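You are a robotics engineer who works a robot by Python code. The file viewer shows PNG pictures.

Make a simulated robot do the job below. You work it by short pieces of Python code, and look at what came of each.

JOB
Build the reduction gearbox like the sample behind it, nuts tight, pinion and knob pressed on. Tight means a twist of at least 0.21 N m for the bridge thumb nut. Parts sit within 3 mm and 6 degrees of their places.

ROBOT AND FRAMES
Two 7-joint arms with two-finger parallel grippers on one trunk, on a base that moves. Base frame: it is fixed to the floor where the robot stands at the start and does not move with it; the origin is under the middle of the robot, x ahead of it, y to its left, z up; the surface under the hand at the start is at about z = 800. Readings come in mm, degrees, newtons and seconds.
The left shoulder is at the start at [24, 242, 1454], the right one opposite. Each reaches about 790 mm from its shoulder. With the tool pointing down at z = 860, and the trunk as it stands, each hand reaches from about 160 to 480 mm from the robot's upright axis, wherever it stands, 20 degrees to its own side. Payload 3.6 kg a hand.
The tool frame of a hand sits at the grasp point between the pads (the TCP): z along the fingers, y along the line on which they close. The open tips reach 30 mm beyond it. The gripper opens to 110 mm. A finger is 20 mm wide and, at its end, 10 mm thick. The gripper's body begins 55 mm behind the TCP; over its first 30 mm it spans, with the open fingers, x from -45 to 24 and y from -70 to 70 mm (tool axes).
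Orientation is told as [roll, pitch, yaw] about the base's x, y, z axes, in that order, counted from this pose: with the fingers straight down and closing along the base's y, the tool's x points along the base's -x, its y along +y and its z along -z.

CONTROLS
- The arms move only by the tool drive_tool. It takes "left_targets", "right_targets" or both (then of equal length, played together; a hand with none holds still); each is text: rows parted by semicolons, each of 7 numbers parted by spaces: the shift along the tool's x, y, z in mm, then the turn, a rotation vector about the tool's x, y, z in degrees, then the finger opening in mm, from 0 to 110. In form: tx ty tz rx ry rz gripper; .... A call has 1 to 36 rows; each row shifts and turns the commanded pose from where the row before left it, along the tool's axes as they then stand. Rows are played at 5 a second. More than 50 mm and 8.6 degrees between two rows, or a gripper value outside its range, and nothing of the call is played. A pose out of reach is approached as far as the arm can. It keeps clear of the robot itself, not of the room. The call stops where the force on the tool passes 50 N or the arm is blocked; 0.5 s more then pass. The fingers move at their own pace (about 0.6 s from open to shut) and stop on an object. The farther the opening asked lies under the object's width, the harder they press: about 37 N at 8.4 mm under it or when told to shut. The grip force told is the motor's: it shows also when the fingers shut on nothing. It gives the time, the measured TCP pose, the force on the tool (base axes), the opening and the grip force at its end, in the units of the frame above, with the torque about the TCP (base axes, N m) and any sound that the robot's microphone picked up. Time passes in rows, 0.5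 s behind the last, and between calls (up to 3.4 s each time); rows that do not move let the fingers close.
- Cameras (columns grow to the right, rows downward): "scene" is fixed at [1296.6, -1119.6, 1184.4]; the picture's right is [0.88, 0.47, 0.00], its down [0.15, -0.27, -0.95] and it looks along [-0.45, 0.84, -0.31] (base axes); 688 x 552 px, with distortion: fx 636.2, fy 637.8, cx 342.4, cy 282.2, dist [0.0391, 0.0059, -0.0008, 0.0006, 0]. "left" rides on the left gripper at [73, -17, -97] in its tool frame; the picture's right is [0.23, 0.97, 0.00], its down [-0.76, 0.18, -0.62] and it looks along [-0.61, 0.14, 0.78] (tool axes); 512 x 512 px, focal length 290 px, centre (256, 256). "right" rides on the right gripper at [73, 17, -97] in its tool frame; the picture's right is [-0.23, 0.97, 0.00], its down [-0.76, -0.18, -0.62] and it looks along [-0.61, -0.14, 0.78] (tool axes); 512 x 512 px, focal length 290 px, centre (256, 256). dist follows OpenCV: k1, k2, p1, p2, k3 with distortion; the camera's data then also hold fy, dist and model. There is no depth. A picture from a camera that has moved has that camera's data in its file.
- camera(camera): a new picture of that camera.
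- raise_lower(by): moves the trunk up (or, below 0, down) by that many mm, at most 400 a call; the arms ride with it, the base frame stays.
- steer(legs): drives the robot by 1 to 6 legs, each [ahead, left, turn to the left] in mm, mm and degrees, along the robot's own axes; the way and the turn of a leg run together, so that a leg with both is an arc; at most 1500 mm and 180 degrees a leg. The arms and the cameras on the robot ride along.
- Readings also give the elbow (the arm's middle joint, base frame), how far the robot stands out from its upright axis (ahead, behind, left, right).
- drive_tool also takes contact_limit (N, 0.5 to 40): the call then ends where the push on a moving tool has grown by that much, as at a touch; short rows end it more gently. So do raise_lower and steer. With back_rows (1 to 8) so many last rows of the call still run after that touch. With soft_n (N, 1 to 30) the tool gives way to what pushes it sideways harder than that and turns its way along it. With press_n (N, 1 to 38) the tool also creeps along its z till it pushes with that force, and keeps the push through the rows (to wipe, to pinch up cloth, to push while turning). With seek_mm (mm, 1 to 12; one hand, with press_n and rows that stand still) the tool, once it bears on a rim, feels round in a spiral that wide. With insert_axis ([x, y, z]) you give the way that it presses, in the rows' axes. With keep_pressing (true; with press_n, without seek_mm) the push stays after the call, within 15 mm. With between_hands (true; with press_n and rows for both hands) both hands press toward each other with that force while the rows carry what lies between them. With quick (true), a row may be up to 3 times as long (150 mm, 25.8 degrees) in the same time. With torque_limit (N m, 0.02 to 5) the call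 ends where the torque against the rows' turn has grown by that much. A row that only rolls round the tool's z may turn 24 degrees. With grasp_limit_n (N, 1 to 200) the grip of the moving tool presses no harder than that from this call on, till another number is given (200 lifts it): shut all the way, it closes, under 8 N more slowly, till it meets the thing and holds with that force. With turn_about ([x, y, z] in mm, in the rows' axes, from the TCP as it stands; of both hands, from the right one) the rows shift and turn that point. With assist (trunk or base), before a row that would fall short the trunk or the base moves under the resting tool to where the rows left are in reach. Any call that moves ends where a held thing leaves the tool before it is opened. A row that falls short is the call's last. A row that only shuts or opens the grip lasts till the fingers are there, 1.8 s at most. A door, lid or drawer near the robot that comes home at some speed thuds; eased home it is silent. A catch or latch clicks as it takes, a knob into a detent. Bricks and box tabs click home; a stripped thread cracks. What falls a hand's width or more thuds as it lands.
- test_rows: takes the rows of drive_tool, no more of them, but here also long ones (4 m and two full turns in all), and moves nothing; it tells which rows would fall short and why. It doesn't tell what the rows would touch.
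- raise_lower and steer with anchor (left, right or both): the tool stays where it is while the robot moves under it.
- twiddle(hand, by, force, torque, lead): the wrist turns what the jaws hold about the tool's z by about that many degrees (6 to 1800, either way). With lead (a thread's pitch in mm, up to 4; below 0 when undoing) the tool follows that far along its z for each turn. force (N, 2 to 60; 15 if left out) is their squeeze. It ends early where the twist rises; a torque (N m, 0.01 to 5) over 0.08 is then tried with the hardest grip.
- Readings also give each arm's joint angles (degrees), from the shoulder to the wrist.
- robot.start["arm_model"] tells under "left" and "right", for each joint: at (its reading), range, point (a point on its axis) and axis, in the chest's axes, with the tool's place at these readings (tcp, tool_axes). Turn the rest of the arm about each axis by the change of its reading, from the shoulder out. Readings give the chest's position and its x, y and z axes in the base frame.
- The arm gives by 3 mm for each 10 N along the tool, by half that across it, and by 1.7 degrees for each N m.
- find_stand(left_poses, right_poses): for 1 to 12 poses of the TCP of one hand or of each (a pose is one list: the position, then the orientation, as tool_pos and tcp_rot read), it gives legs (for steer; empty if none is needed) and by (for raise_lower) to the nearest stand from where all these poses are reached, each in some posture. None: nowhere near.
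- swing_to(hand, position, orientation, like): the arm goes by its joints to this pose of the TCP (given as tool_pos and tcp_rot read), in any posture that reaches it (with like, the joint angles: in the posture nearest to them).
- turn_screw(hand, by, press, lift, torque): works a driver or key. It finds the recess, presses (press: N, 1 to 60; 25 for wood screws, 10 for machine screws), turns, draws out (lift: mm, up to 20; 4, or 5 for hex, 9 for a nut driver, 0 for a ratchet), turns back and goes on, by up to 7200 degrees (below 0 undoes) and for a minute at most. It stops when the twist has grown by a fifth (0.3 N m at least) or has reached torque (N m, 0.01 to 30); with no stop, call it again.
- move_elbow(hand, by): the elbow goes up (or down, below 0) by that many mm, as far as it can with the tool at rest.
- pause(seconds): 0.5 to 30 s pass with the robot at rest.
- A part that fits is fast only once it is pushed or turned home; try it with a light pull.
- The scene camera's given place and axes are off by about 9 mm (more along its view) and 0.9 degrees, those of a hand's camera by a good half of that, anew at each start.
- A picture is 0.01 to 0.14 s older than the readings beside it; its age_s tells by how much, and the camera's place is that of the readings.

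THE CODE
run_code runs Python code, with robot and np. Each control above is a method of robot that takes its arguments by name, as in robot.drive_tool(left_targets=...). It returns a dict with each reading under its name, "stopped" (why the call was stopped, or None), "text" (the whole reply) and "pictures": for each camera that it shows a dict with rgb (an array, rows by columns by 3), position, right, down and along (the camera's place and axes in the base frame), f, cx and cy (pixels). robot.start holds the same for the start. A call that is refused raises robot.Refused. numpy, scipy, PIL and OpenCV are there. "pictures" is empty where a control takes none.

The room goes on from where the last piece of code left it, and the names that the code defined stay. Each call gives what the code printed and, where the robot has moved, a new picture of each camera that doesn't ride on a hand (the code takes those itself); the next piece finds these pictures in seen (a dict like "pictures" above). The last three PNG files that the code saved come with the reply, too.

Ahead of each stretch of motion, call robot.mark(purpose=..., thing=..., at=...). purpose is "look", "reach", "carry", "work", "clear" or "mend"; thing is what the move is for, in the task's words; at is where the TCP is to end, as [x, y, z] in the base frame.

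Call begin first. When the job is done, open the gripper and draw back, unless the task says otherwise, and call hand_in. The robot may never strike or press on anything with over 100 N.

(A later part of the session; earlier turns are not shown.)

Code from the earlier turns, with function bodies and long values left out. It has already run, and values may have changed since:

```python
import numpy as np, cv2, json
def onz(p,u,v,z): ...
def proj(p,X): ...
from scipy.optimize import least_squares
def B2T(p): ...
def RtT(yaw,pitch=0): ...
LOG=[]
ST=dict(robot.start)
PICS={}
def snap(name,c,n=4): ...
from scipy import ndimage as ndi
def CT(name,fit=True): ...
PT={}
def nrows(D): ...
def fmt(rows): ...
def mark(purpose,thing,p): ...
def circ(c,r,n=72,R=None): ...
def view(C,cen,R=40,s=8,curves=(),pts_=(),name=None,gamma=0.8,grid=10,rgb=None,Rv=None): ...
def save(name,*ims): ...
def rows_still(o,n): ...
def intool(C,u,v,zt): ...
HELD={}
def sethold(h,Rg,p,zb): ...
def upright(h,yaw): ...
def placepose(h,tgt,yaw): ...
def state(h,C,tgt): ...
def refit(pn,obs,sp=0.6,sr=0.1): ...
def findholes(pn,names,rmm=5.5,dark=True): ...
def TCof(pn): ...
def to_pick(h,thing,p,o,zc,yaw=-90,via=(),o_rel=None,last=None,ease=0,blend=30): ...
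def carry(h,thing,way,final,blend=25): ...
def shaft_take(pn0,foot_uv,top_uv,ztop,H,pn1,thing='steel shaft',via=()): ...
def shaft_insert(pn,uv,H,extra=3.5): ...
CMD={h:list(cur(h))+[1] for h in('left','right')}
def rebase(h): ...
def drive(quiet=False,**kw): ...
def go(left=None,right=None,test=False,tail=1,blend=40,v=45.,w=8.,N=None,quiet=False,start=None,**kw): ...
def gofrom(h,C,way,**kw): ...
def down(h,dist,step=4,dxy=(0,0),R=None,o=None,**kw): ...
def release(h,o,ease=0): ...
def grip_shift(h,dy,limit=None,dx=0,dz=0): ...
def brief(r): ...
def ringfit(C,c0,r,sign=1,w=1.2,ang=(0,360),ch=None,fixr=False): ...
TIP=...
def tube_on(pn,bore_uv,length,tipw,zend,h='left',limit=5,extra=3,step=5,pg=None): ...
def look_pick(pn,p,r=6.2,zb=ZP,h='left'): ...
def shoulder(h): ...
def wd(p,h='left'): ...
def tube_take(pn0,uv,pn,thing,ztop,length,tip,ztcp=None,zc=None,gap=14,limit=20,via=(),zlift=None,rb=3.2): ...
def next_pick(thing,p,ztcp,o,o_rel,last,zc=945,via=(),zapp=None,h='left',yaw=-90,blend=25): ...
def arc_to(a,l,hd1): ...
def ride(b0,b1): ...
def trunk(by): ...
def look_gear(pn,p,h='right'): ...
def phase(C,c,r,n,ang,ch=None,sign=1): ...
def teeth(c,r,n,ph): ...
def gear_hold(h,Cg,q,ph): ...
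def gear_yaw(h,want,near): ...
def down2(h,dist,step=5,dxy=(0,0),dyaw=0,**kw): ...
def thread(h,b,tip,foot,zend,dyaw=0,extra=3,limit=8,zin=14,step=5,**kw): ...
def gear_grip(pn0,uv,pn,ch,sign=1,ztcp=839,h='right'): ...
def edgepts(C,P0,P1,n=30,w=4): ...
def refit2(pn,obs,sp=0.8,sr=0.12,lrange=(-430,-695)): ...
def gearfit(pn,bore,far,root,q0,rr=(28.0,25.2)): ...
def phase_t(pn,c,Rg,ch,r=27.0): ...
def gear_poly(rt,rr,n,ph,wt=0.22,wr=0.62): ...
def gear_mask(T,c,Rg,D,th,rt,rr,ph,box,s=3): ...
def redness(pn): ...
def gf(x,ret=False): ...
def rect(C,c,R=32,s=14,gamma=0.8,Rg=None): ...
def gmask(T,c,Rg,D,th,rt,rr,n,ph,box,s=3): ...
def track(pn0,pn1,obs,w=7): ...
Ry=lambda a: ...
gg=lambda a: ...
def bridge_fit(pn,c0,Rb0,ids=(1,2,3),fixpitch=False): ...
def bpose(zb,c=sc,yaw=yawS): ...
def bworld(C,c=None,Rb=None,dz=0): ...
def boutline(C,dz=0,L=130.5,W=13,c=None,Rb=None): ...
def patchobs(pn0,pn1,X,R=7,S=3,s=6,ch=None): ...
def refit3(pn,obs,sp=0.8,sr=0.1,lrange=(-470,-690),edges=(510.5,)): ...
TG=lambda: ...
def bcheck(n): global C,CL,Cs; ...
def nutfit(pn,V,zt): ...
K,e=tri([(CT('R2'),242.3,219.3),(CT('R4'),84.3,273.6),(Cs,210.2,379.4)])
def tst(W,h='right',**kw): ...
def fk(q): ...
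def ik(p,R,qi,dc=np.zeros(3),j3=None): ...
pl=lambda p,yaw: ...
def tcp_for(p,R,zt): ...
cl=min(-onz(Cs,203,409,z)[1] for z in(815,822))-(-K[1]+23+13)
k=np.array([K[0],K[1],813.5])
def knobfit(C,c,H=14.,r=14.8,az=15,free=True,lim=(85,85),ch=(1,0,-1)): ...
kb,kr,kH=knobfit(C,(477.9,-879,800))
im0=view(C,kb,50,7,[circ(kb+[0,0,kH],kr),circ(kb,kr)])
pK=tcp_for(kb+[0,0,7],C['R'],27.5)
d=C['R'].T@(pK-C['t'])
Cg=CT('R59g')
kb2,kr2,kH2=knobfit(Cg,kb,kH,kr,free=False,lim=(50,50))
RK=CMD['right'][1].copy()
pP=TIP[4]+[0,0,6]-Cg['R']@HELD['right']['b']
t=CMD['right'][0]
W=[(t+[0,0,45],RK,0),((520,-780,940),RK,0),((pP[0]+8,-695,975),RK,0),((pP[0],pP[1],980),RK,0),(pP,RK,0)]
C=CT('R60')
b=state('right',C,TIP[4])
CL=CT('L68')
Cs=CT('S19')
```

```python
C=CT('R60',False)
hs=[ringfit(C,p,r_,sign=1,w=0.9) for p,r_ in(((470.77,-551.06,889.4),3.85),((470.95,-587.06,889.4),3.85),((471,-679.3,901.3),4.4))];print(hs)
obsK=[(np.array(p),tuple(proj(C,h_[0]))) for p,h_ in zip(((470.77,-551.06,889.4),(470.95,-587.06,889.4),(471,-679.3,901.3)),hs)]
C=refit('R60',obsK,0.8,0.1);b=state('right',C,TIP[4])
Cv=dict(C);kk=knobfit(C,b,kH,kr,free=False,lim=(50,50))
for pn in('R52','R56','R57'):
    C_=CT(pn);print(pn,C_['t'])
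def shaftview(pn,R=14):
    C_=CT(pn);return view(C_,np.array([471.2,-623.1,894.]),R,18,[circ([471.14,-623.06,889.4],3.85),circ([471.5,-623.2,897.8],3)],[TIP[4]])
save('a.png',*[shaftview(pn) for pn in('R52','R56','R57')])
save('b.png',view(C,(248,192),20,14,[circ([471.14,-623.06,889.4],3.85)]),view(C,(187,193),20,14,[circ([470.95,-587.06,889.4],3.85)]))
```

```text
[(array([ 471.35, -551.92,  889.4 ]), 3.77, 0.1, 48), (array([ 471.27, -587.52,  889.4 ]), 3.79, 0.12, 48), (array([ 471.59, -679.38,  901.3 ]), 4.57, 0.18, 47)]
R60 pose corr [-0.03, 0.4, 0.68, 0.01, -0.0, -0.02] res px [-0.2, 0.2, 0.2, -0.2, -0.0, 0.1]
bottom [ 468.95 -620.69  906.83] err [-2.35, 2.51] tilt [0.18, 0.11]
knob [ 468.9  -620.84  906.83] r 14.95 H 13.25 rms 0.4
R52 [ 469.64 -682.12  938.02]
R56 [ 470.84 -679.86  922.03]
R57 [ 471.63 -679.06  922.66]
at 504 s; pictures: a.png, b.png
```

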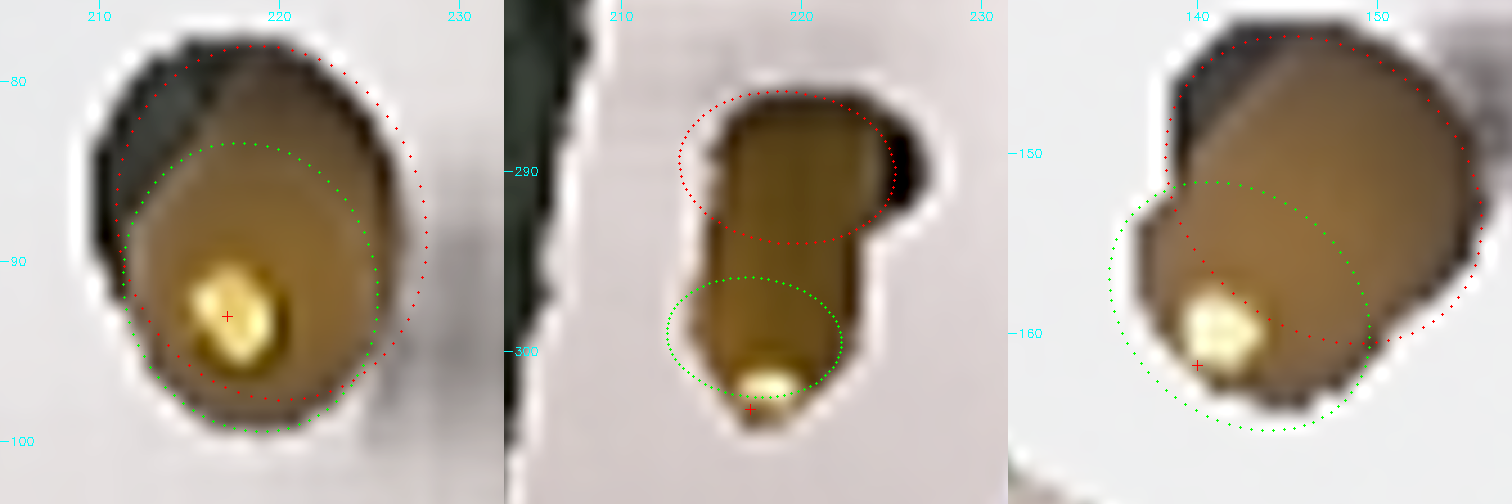

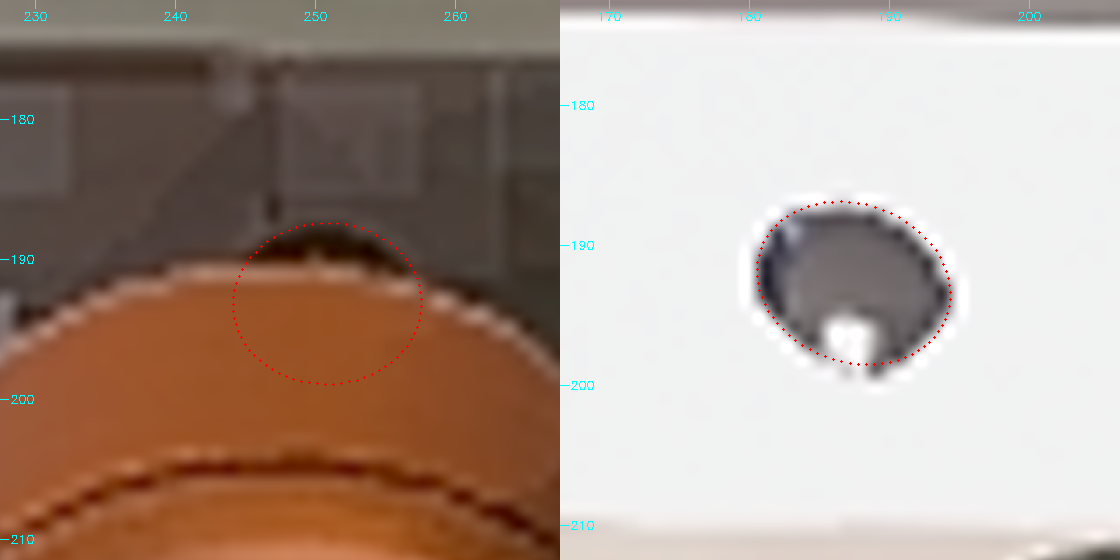

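```python
TIP[4]=np.array([472.0,-623.3,900.3])
r=down2('right',4,2,dxy=(3.0,-2.3))
def kcheck(n):
    global C,b,CL,Cs
    rn,ln,sn='R%d'%n,'L%d'%(n+8),'S%d'%(n-41)
    snap(rn,'right');snap(ln,'left');snap(sn,'scene')
    C=CT(rn,False);REF=((470.77,-551.06,889.4),(470.95,-587.06,889.4),(471,-679.3,901.3));ob=[]
    for p,r_ in zip(REF,(3.8,3.8,4.5)):
        h_=ringfit(C,p,r_,sign=1,w=1.3);h_=ringfit(C,h_[0],r_,sign=1,w=0.8);ob.append((np.array(p),tuple(proj(C,h_[0]))))
    C=refit(rn,ob,0.8,0.1);b=state('right',C,TIP[4]);knobfit(C,b,kH,kr,free=False,lim=(45,45))
    save('a.png',view(C,(250,200),140,5,[circ(REF[2],4.4),circ(REF[1],3.85),circ(REF[0],3.85),circ(b,14.8),circ(b+[0,0,13.25],14.8)],Rv=70))
    CL=CT(ln);Cs=CT(sn);save('b.png',view(CL,TIP[4],22,14,[circ(b+[0,0,13.5],14.8),circ(b,14.8)],[TIP[4]]),view(Cs,TIP[4],22,14,[circ(b+[0,0,13.5],14.8),circ(b,14.8)],[TIP[4]]))
kcheck(61)
```

```text
t 504.9 stopped: 
  right T [ 477.19 -623.16  939.1 ] rot [   0.2   -6.9 -164.8] F [-0.49  0.81 -0.5 ] M [0.02, 0.01, -0.02] open 28.5 g 37.0 q [69.3, 31.6, -97.2, 116.7, -140.3, 96.2, 77.4] elb [ 631.02 -873.69 1179.5 ]
R61 pose corr [0.48, 1.08, 0.47, 0.02, -0.01, -0.02] res px [-0.2, 0.1, 0.1, -0.1, -0.0, 0.1]
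bottom [ 473.23 -624.09  903.73] err [1.23, -0.79] tilt [0.15, -0.05]
knob [ 473.13 -624.1   903.73] r 14.94 H 13.25 rms 0.18
at 505 s; pictures: scene, a.png, b.png
```

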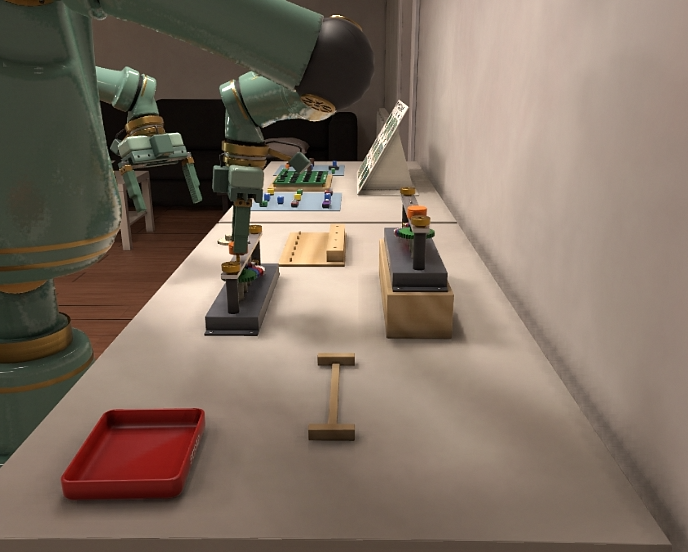

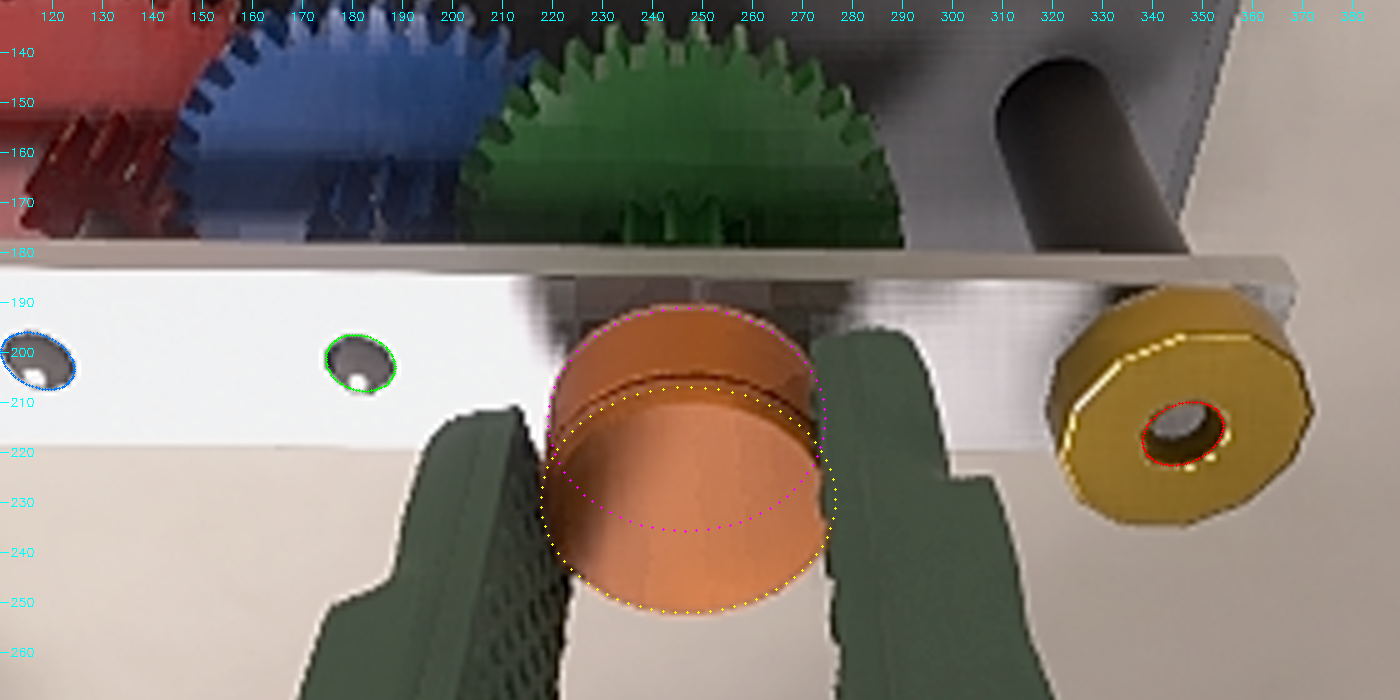

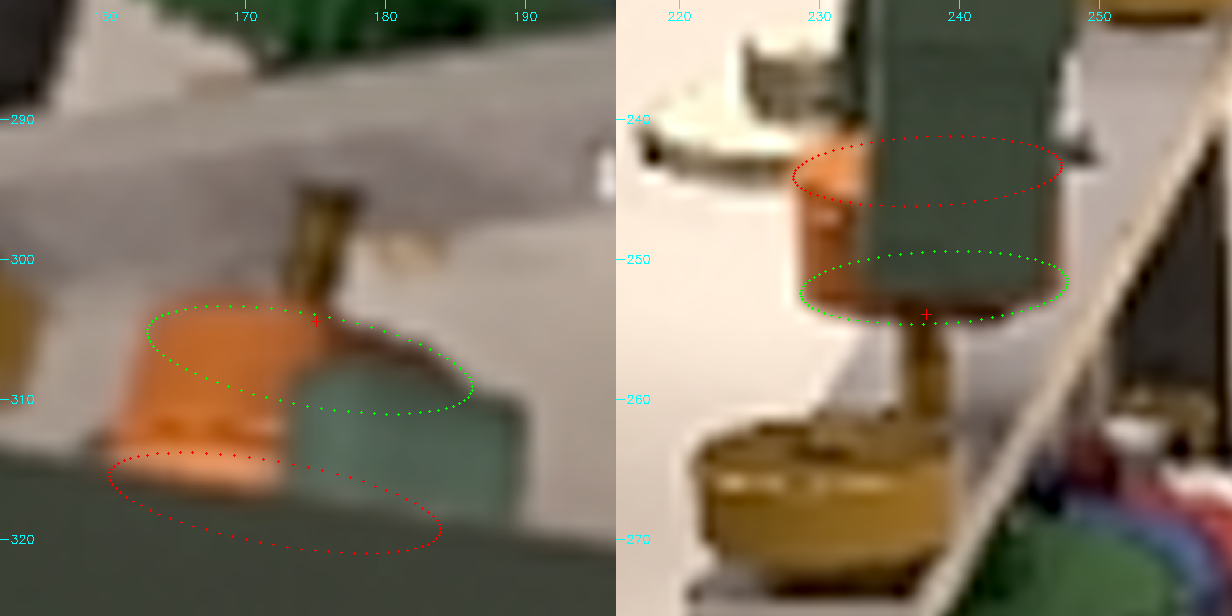

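```python
mark('carry','knob',(476,-622,932))
r=down2('right',14,1.5,dxy=(-0.8,0.5),contact_limit=5)
print(r['text'].split('chest axes')[-1][100:])
kcheck(62)
```

```text
t 507.9 stopped: stopped in row 11 (right hand): the force on the tool changed by as much as was asked; the
  right T [ 476.83 -622.75  925.7 ] rot [   0.    -7.3 -164.9] F [-2.73  0.36  3.3 ] M [-0.01, 0.11, 0.01] open 28.5 g 36.6 q [67.7, 31.2, -97.7, 115.0, -140.9, 94.6, 77.0] elb [ 626.91 -871.85 1171.7 ]
  extra {'heard': 'snap'}
ped in row 11 (right hand): the force on the tool changed by as much as was asked; the commanded pose now lies on the row's line, as far along as the tool got
R62 pose corr [-0.39, 0.89, -0.12, 0.04, 0.0, 0.02] res px [-0.1, 0.2, 0.2, -0.1, -0.1, -0.0]
bottom [ 471.52 -623.67  890.08] err [-0.48, -0.37] tilt [-0.28, 0.04]
knob [ 471.43 -623.67  890.08] r 14.98 H 13.25 rms 0.22
at 508 s; pictures: scene, a.png, b.png
```

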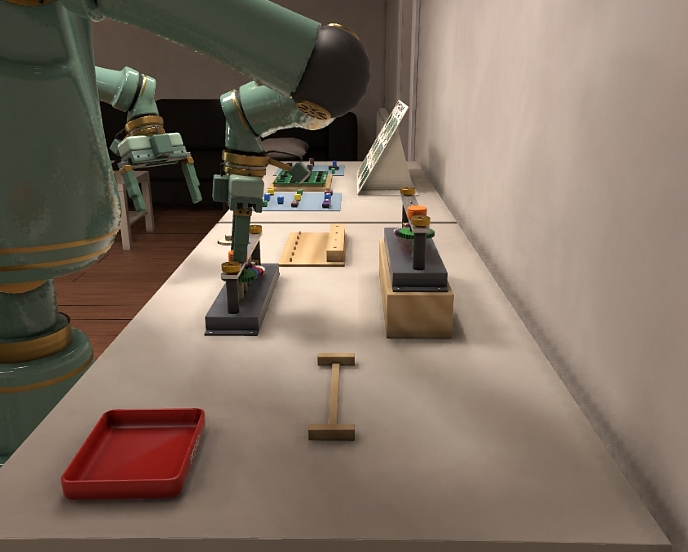

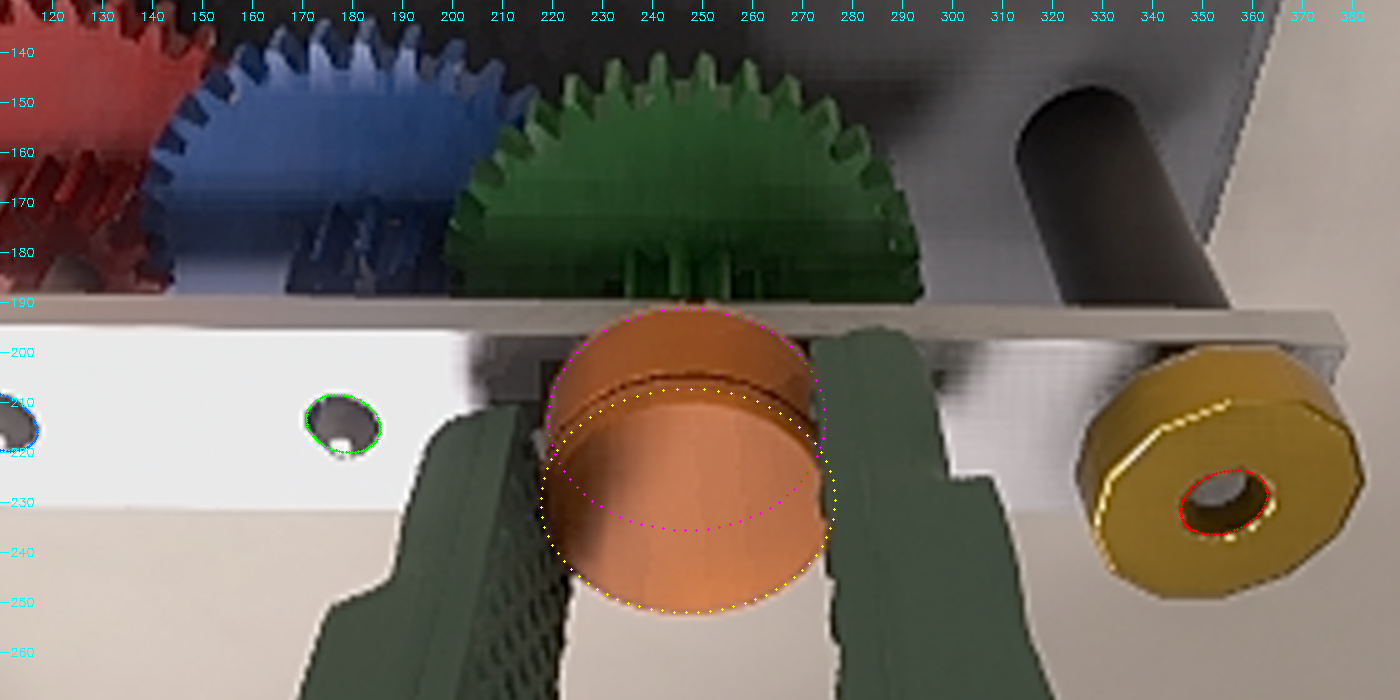

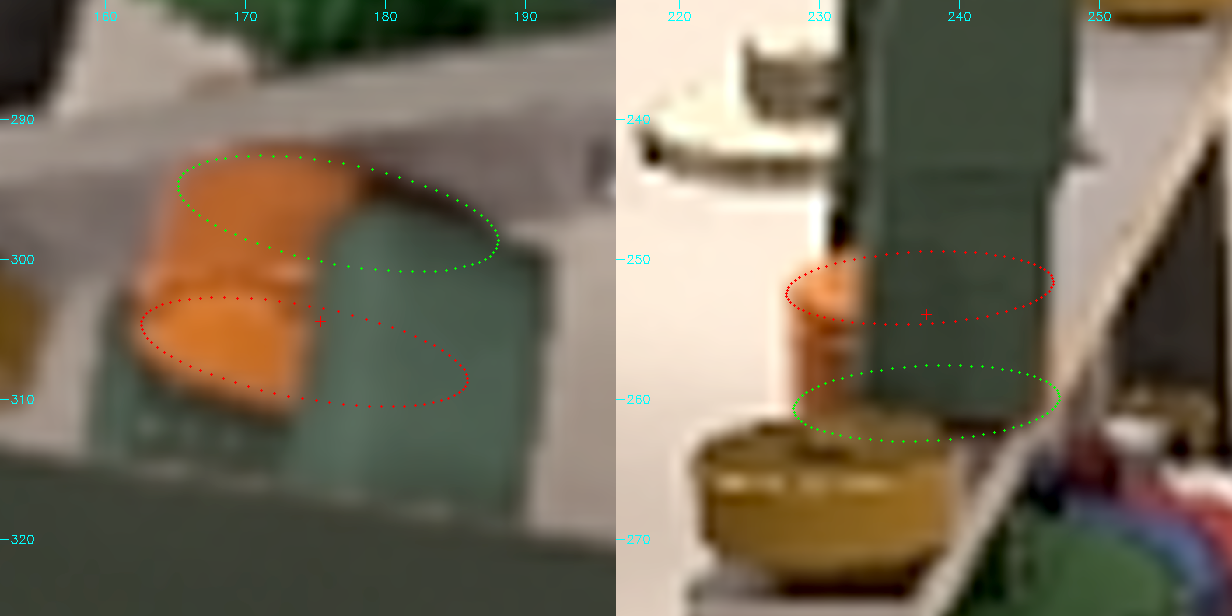

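```python
for i,l in enumerate(LOG):
    if 'heard' in l:
        for j in(i-1,i,i+1):
            if j<len(LOG):
                m=LOG[j];print(j,m.get('t'),m.get('heard'),(m.get('stopped') or '')[:60],'L',np.round(B2T(np.array(m['left_tool_pos'])),1),m['left_wrist_force'],m['left_opening'],'R',np.round(B2T(np.array(m['right_tool_pos'])),1),m['right_wrist_force'],m['right_opening'])
        print()
ST.pop('heard',None)
```

```text
14 28.6 None  L [ 615.1 -323.8  945. ] [0.2, 0.6, 0.6] 20.2 R [ 469.  -476.1  881.8] [-0.2, 0.6, 0.1] 15.9
15 30.4 snap  L [ 615.1 -323.8  945. ] [0.4, 0.4, 0.4] 20.2 R [ 470.3 -479.   868.3] [1.1, -0.8, 3.0] 15.9
16 31.8 None  L [ 613.5 -323.6  945.5] [0.7, 0.0, -1.0] 20.2 R [ 468.8 -477.3  867.4] [1.8, -1.6, 20.9] 15.9

137 504.9 None  L [ 299.1 -397.4  957.8] [0.9, 0.3, -0.7] 109.6 R [ 477.2 -623.2  939.1] [-0.8, 0.5, -0.5] 28.5
138 507.9 snap stopped in row 11 (right hand): the force on the tool change L [ 298.7 -397.5  957.9] [0.4, -0.6, 0.1] 109.6 R [ 476.8 -622.8  925.7] [-2.6, -0.9, 3.3] 28.5
at 508 s; pictures: none, as the robot has not moved
```

```python
mark('work','knob',(476.5,-622.7,925))
ax=CMD['right'][1].T@np.array([0,0,-1.])
r=drive(right_targets=rows_still(0,6),press_n=20,insert_axis=[round(float(v),4) for v in ax])
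print(r.get('right_mean force'),r.get('heard'))
kcheck(63)
```

```text
t 509.2 stopped: 
  right T [ 476.83 -622.75  925.4 ] rot [  -0.1   -7.2 -164.9] F [-2.33 -0.84 20.1 ] M [-0.04, 0.12, 0.02] open 28.5 g 36.8 q [67.6, 31.3, -97.6, 114.9, -140.8, 94.4, 76.8] elb [ 626.91 -871.85 1171.7 ]
[-1.83, -0.94, 17.24] None
R63 pose corr [-0.39, 0.86, -0.12, 0.06, 0.01, 0.03] res px [-0.1, 0.2, 0.2, -0.1, -0.1, -0.1]
bottom [ 471.52 -623.6   889.79] err [-0.48, -0.3] tilt [-0.26, 0.16]
knob [ 471.44 -623.65  889.79] r 14.98 H 13.25 rms 0.2
at 509 s; pictures: scene, a.png, b.png
```

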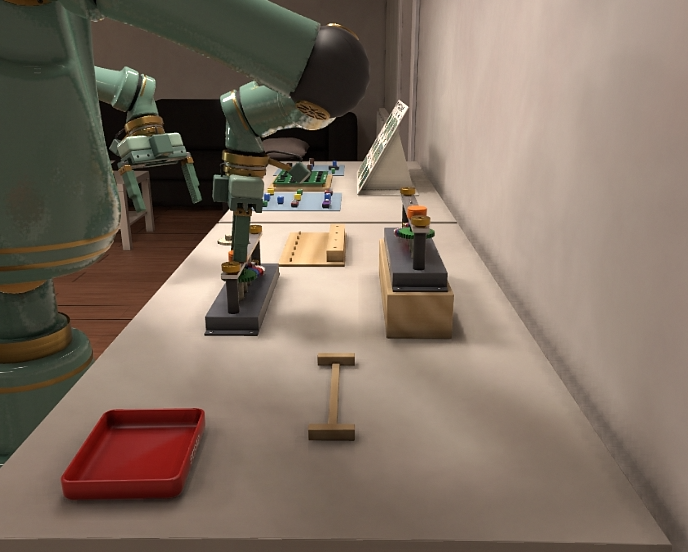

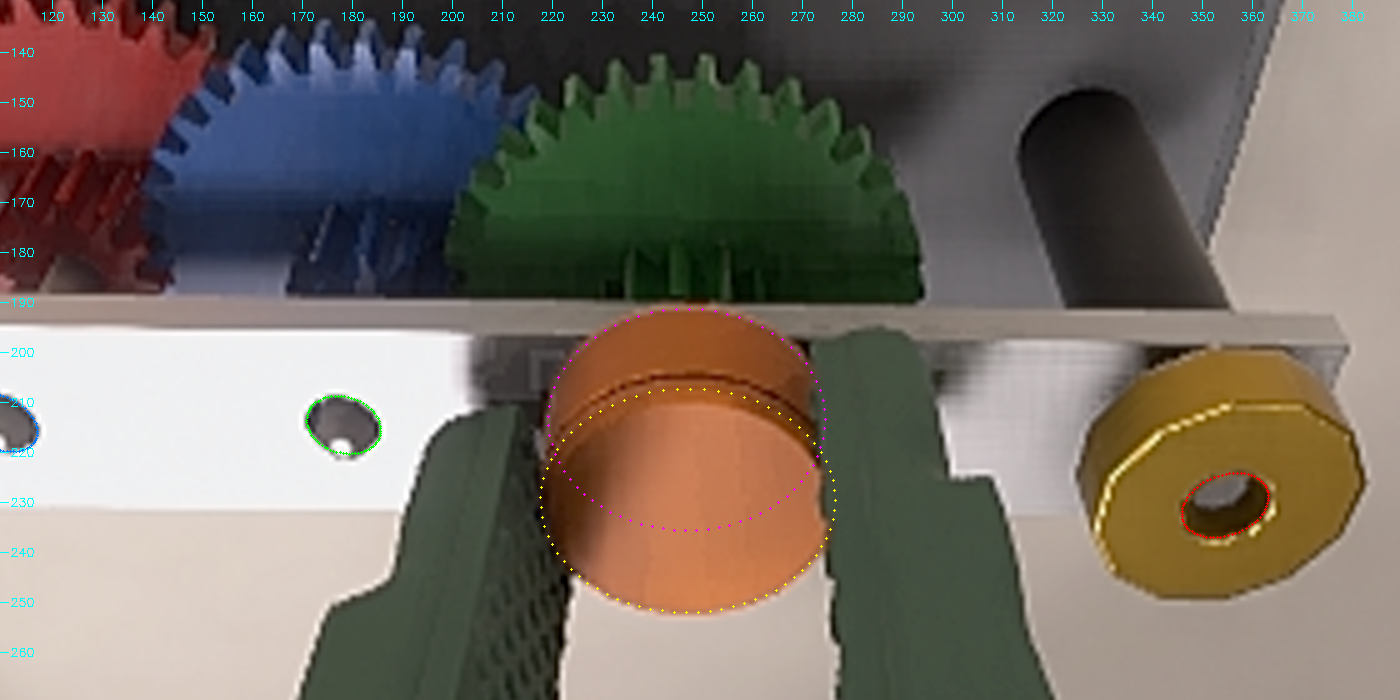

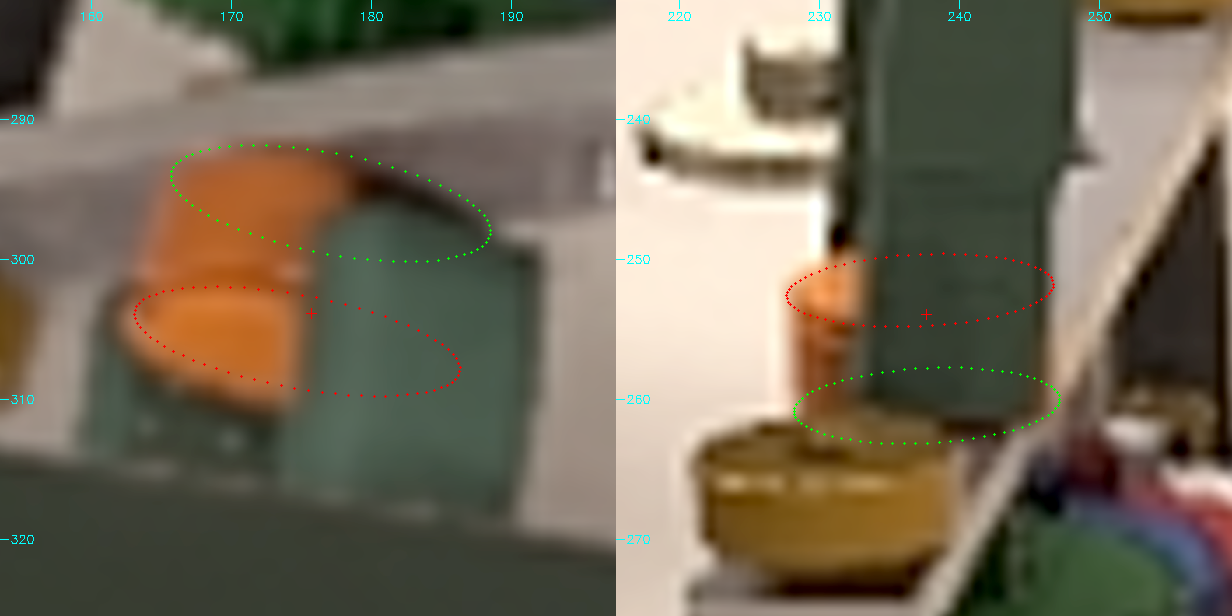

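```python
pe=np.array([560,-640,1045.]);mark('clear','knob',pe)
R=CMD['right'][1]
r=drive(True,right_targets=fmt([list(R.T@np.array([0,0,5.5]))+[0,0,0,0],[0]*6+[36]]))
print(r['right_wrist_force'],r['right_opening'],B2T(np.array(r['right_tool_pos'])))
rebase('right');t,R=CMD['right'][:2]
W=[((t[0],t[1],965),R,38),(pe,RtT(-167),100)]
s_=tst(W,blend=25);print(s_);assert 'every row' in s_
r=go(right=W,blend=25,tail=2)
snap('R64','right');snap('L72','left');snap('S23','scene');C=CT('R64')
save('a.png',view(C,np.array([470,-560,870.]),170,4,Rv=90,grid=0))
CL=CT('L72');save('b.png',view(CL,np.array([470,-550,875.]),120,6,Rv=65,grid=0))
Cs=CT('S23');save('c.png',view(Cs,np.array([470,-600,865.]),55,8,grid=0),view(Cs,np.array([751,-620,935.]),55,8,grid=0))
```

```text
[-0.4, -0.6, -0.1] 36.2 [ 477.5  -622.75  924.3 ]
6 every row is in reach
rows 6 t 511.6 stopped: 
  right T [ 559.34 -640.07 1046.5 ] rot [   0.1   -0.1 -167.2] F [ 0.22 -0.89 -0.3 ] M [-0.03, 0.04, 0.0] open 100.4 g 0.0 q [84.5, 42.0, -92.0, 121.8, -133.0, 104.9, 68.3] elb [ 650.51 -915.73 1261.3 ]
at 512 s; pictures: scene, a.png, b.png, c.png
```

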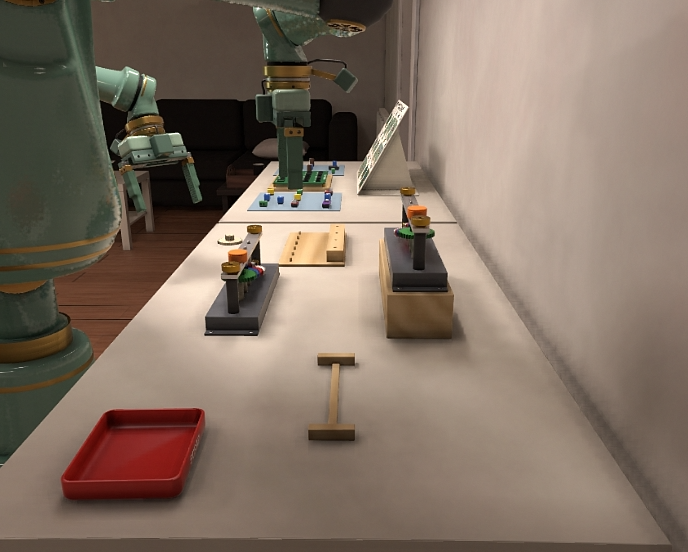

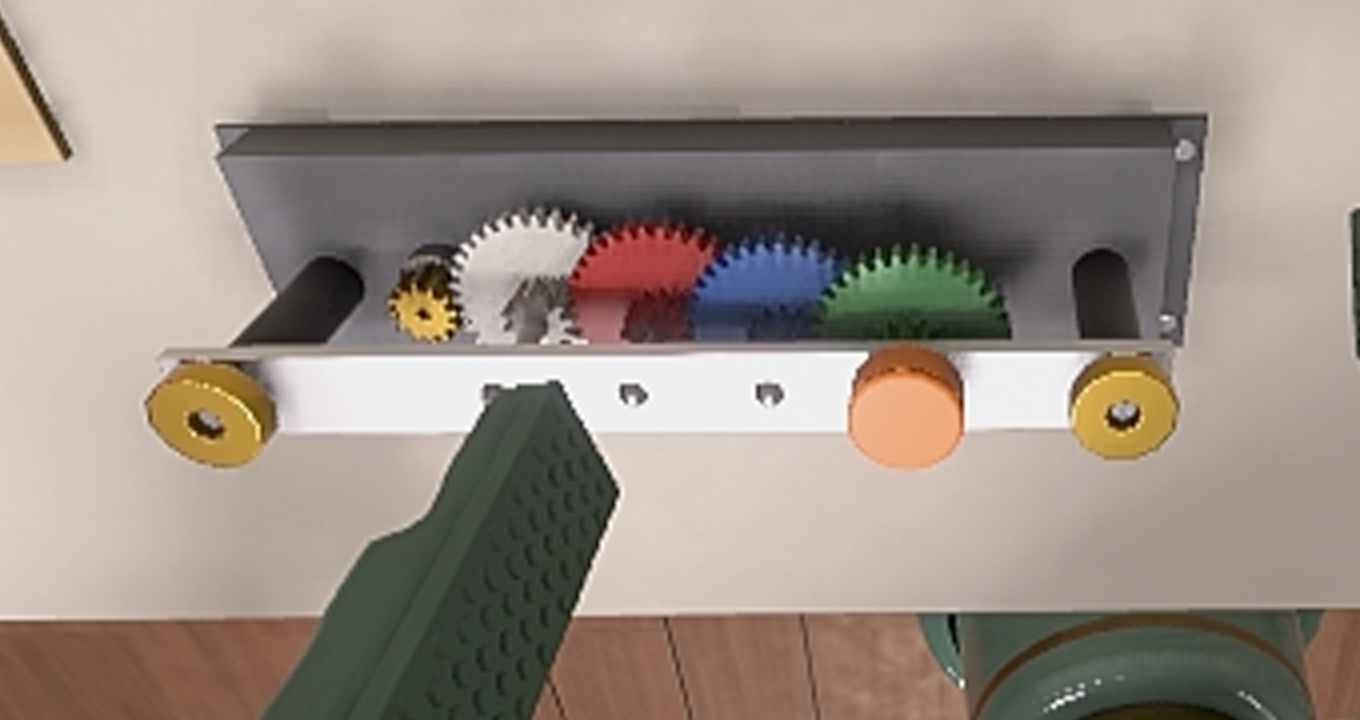

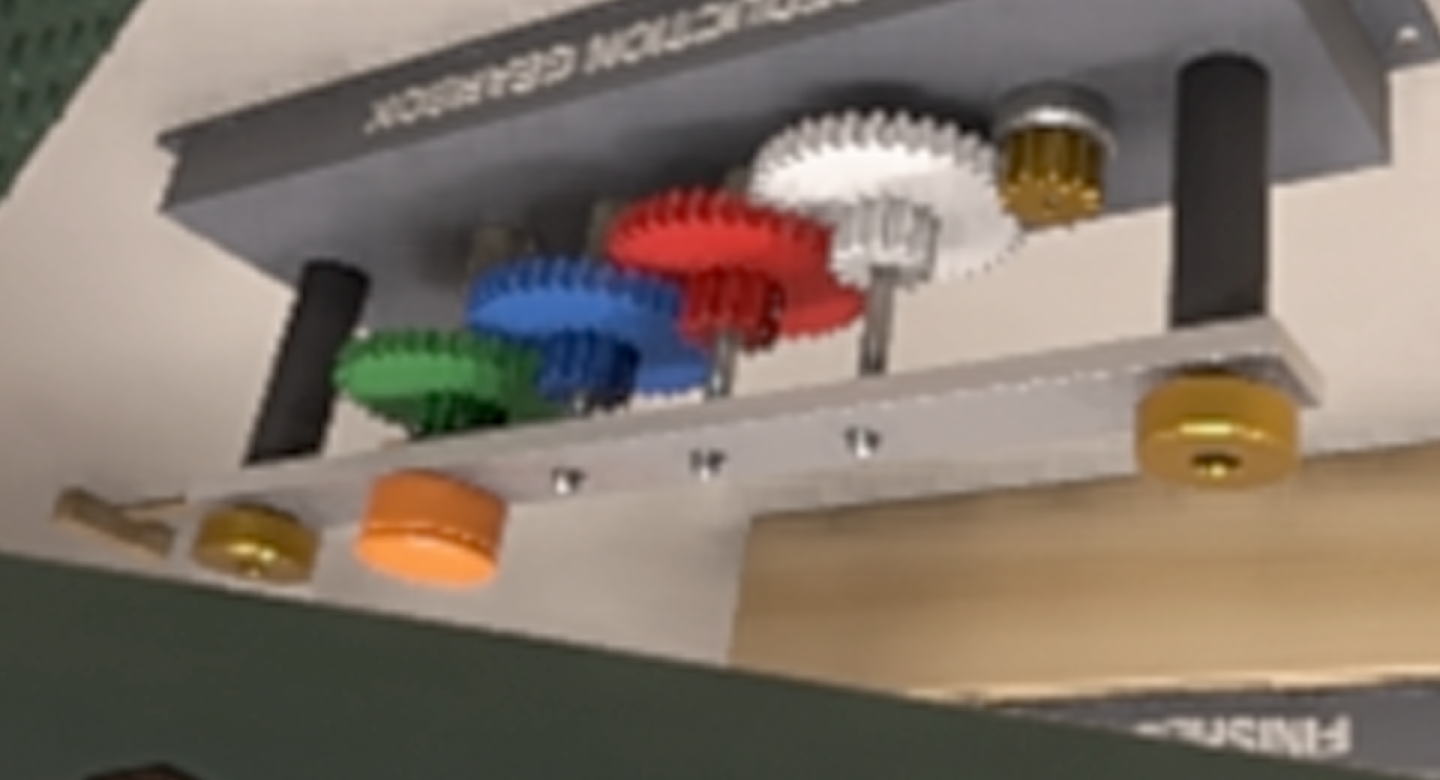

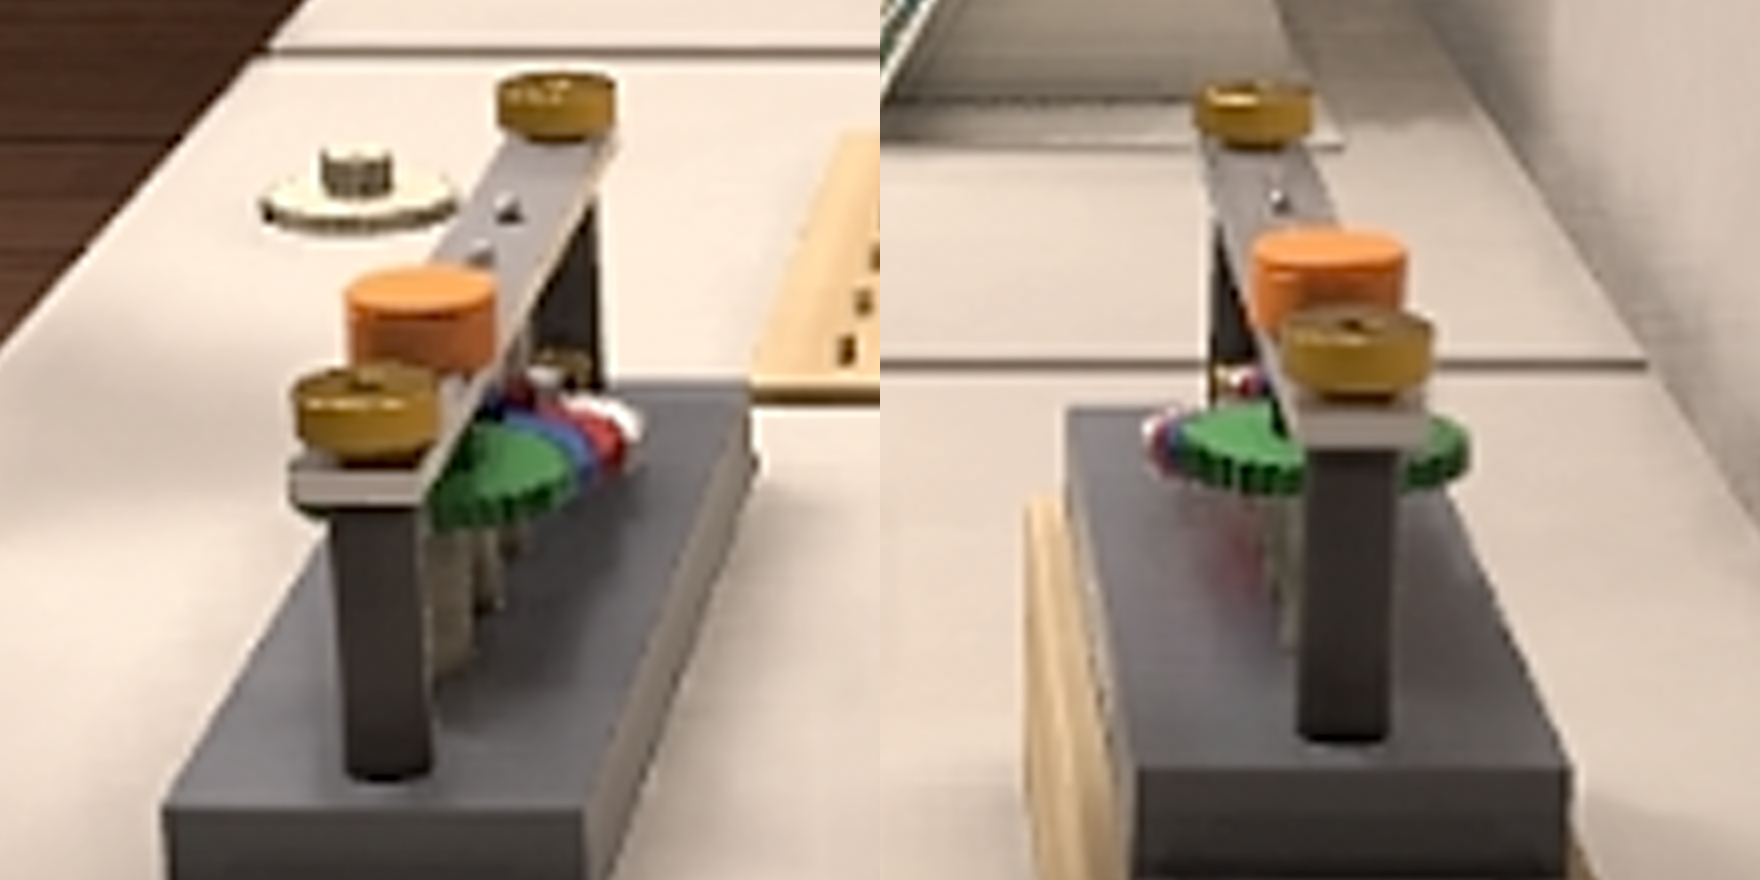

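```python
u0=proj(Cs,np.array([751,-620,935.]));x0,y0=int(round(u0[0]-55)),int(round(u0[1]-55))
px=lambda X,Y:((X-880+0.5)/8-0.5+x0,(Y+0.5)/8-0.5+y0)
cs=[px(1137,768),px(1567,768),px(1066,408)]
ref=np.array([[430.7,-698.3,825.4],[510.5,-698.0,825.4],[430.7,-424.6,825.4]])
s=least_squares(lambda d:(proj(Cs,ref+d)-np.array(cs)).ravel(),[280,0,70]);d=s.x;print('sample offset',d,np.round(s.fun,2))
def model(d):
    return [circ(np.array([471.2,-623.2,903.8])+d,14.8,36),circ(np.array([471,-679.3,901.3])+d,13.5,36),circ(np.array([470.5,-444.4,901.3])+d,13.5,36),circ(np.array([470.7,-623,868.7])+d,28.3,60),np.array([[471+y,-692,z] for y in np.linspace(-12.5,12.5,12) for z in(883.4,889.4)])+d]
save('a.png',view(Cs,np.array([470,-600,875.]),42,10,model(np.zeros(3)),grid=0),view(Cs,np.array([470,-600,875.])+d,42,10,model(d),grid=0))
A=PICS['S0']['rgb'];B=PICS['S23']['rgb'];save('b.png',A,B)
```

```text
sample offset [281.16   7.84  66.89] [-0.45 -0.11  0.14 -0.01  0.4   0.15]
at 512 s; pictures: a.png, b.png
```

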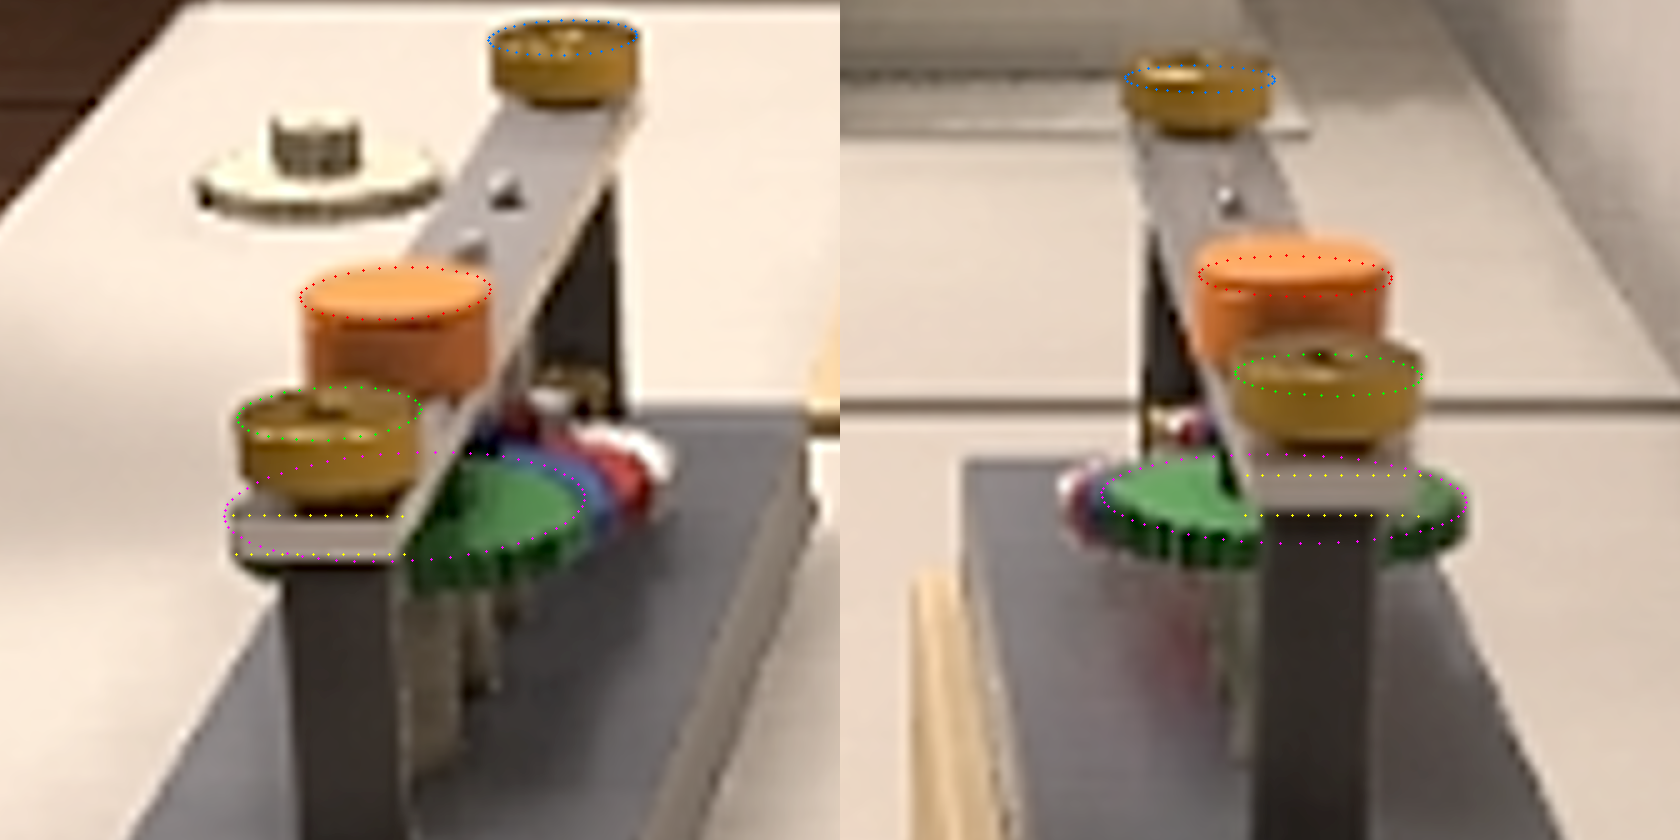

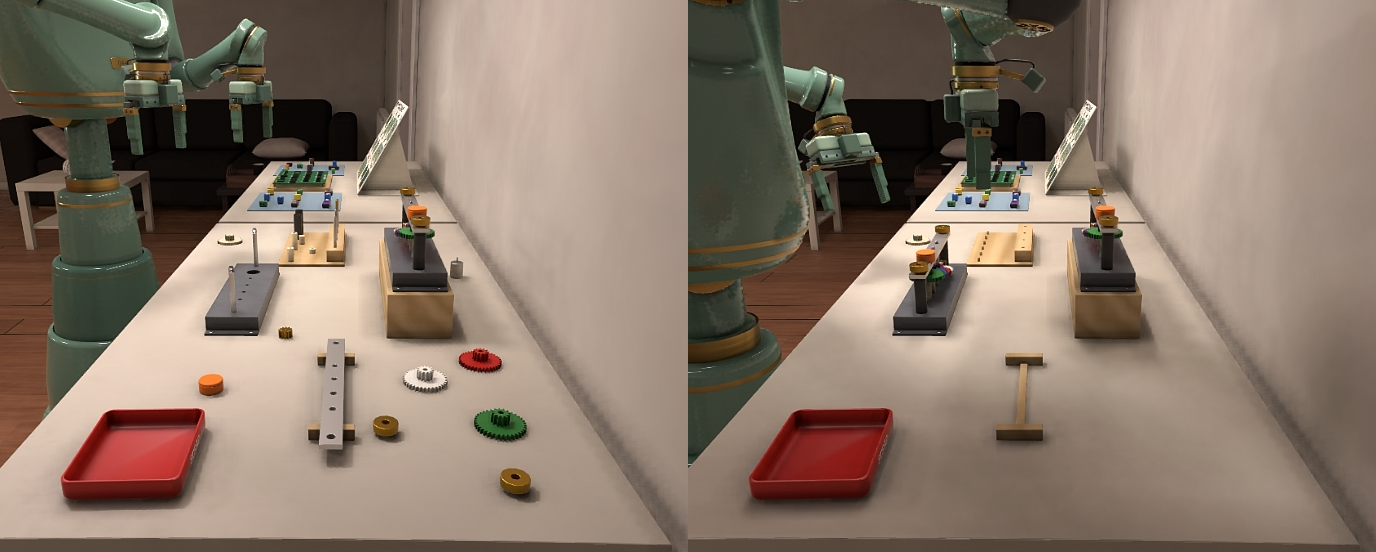

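Request:
hand_in()

```text
Handed in.
```

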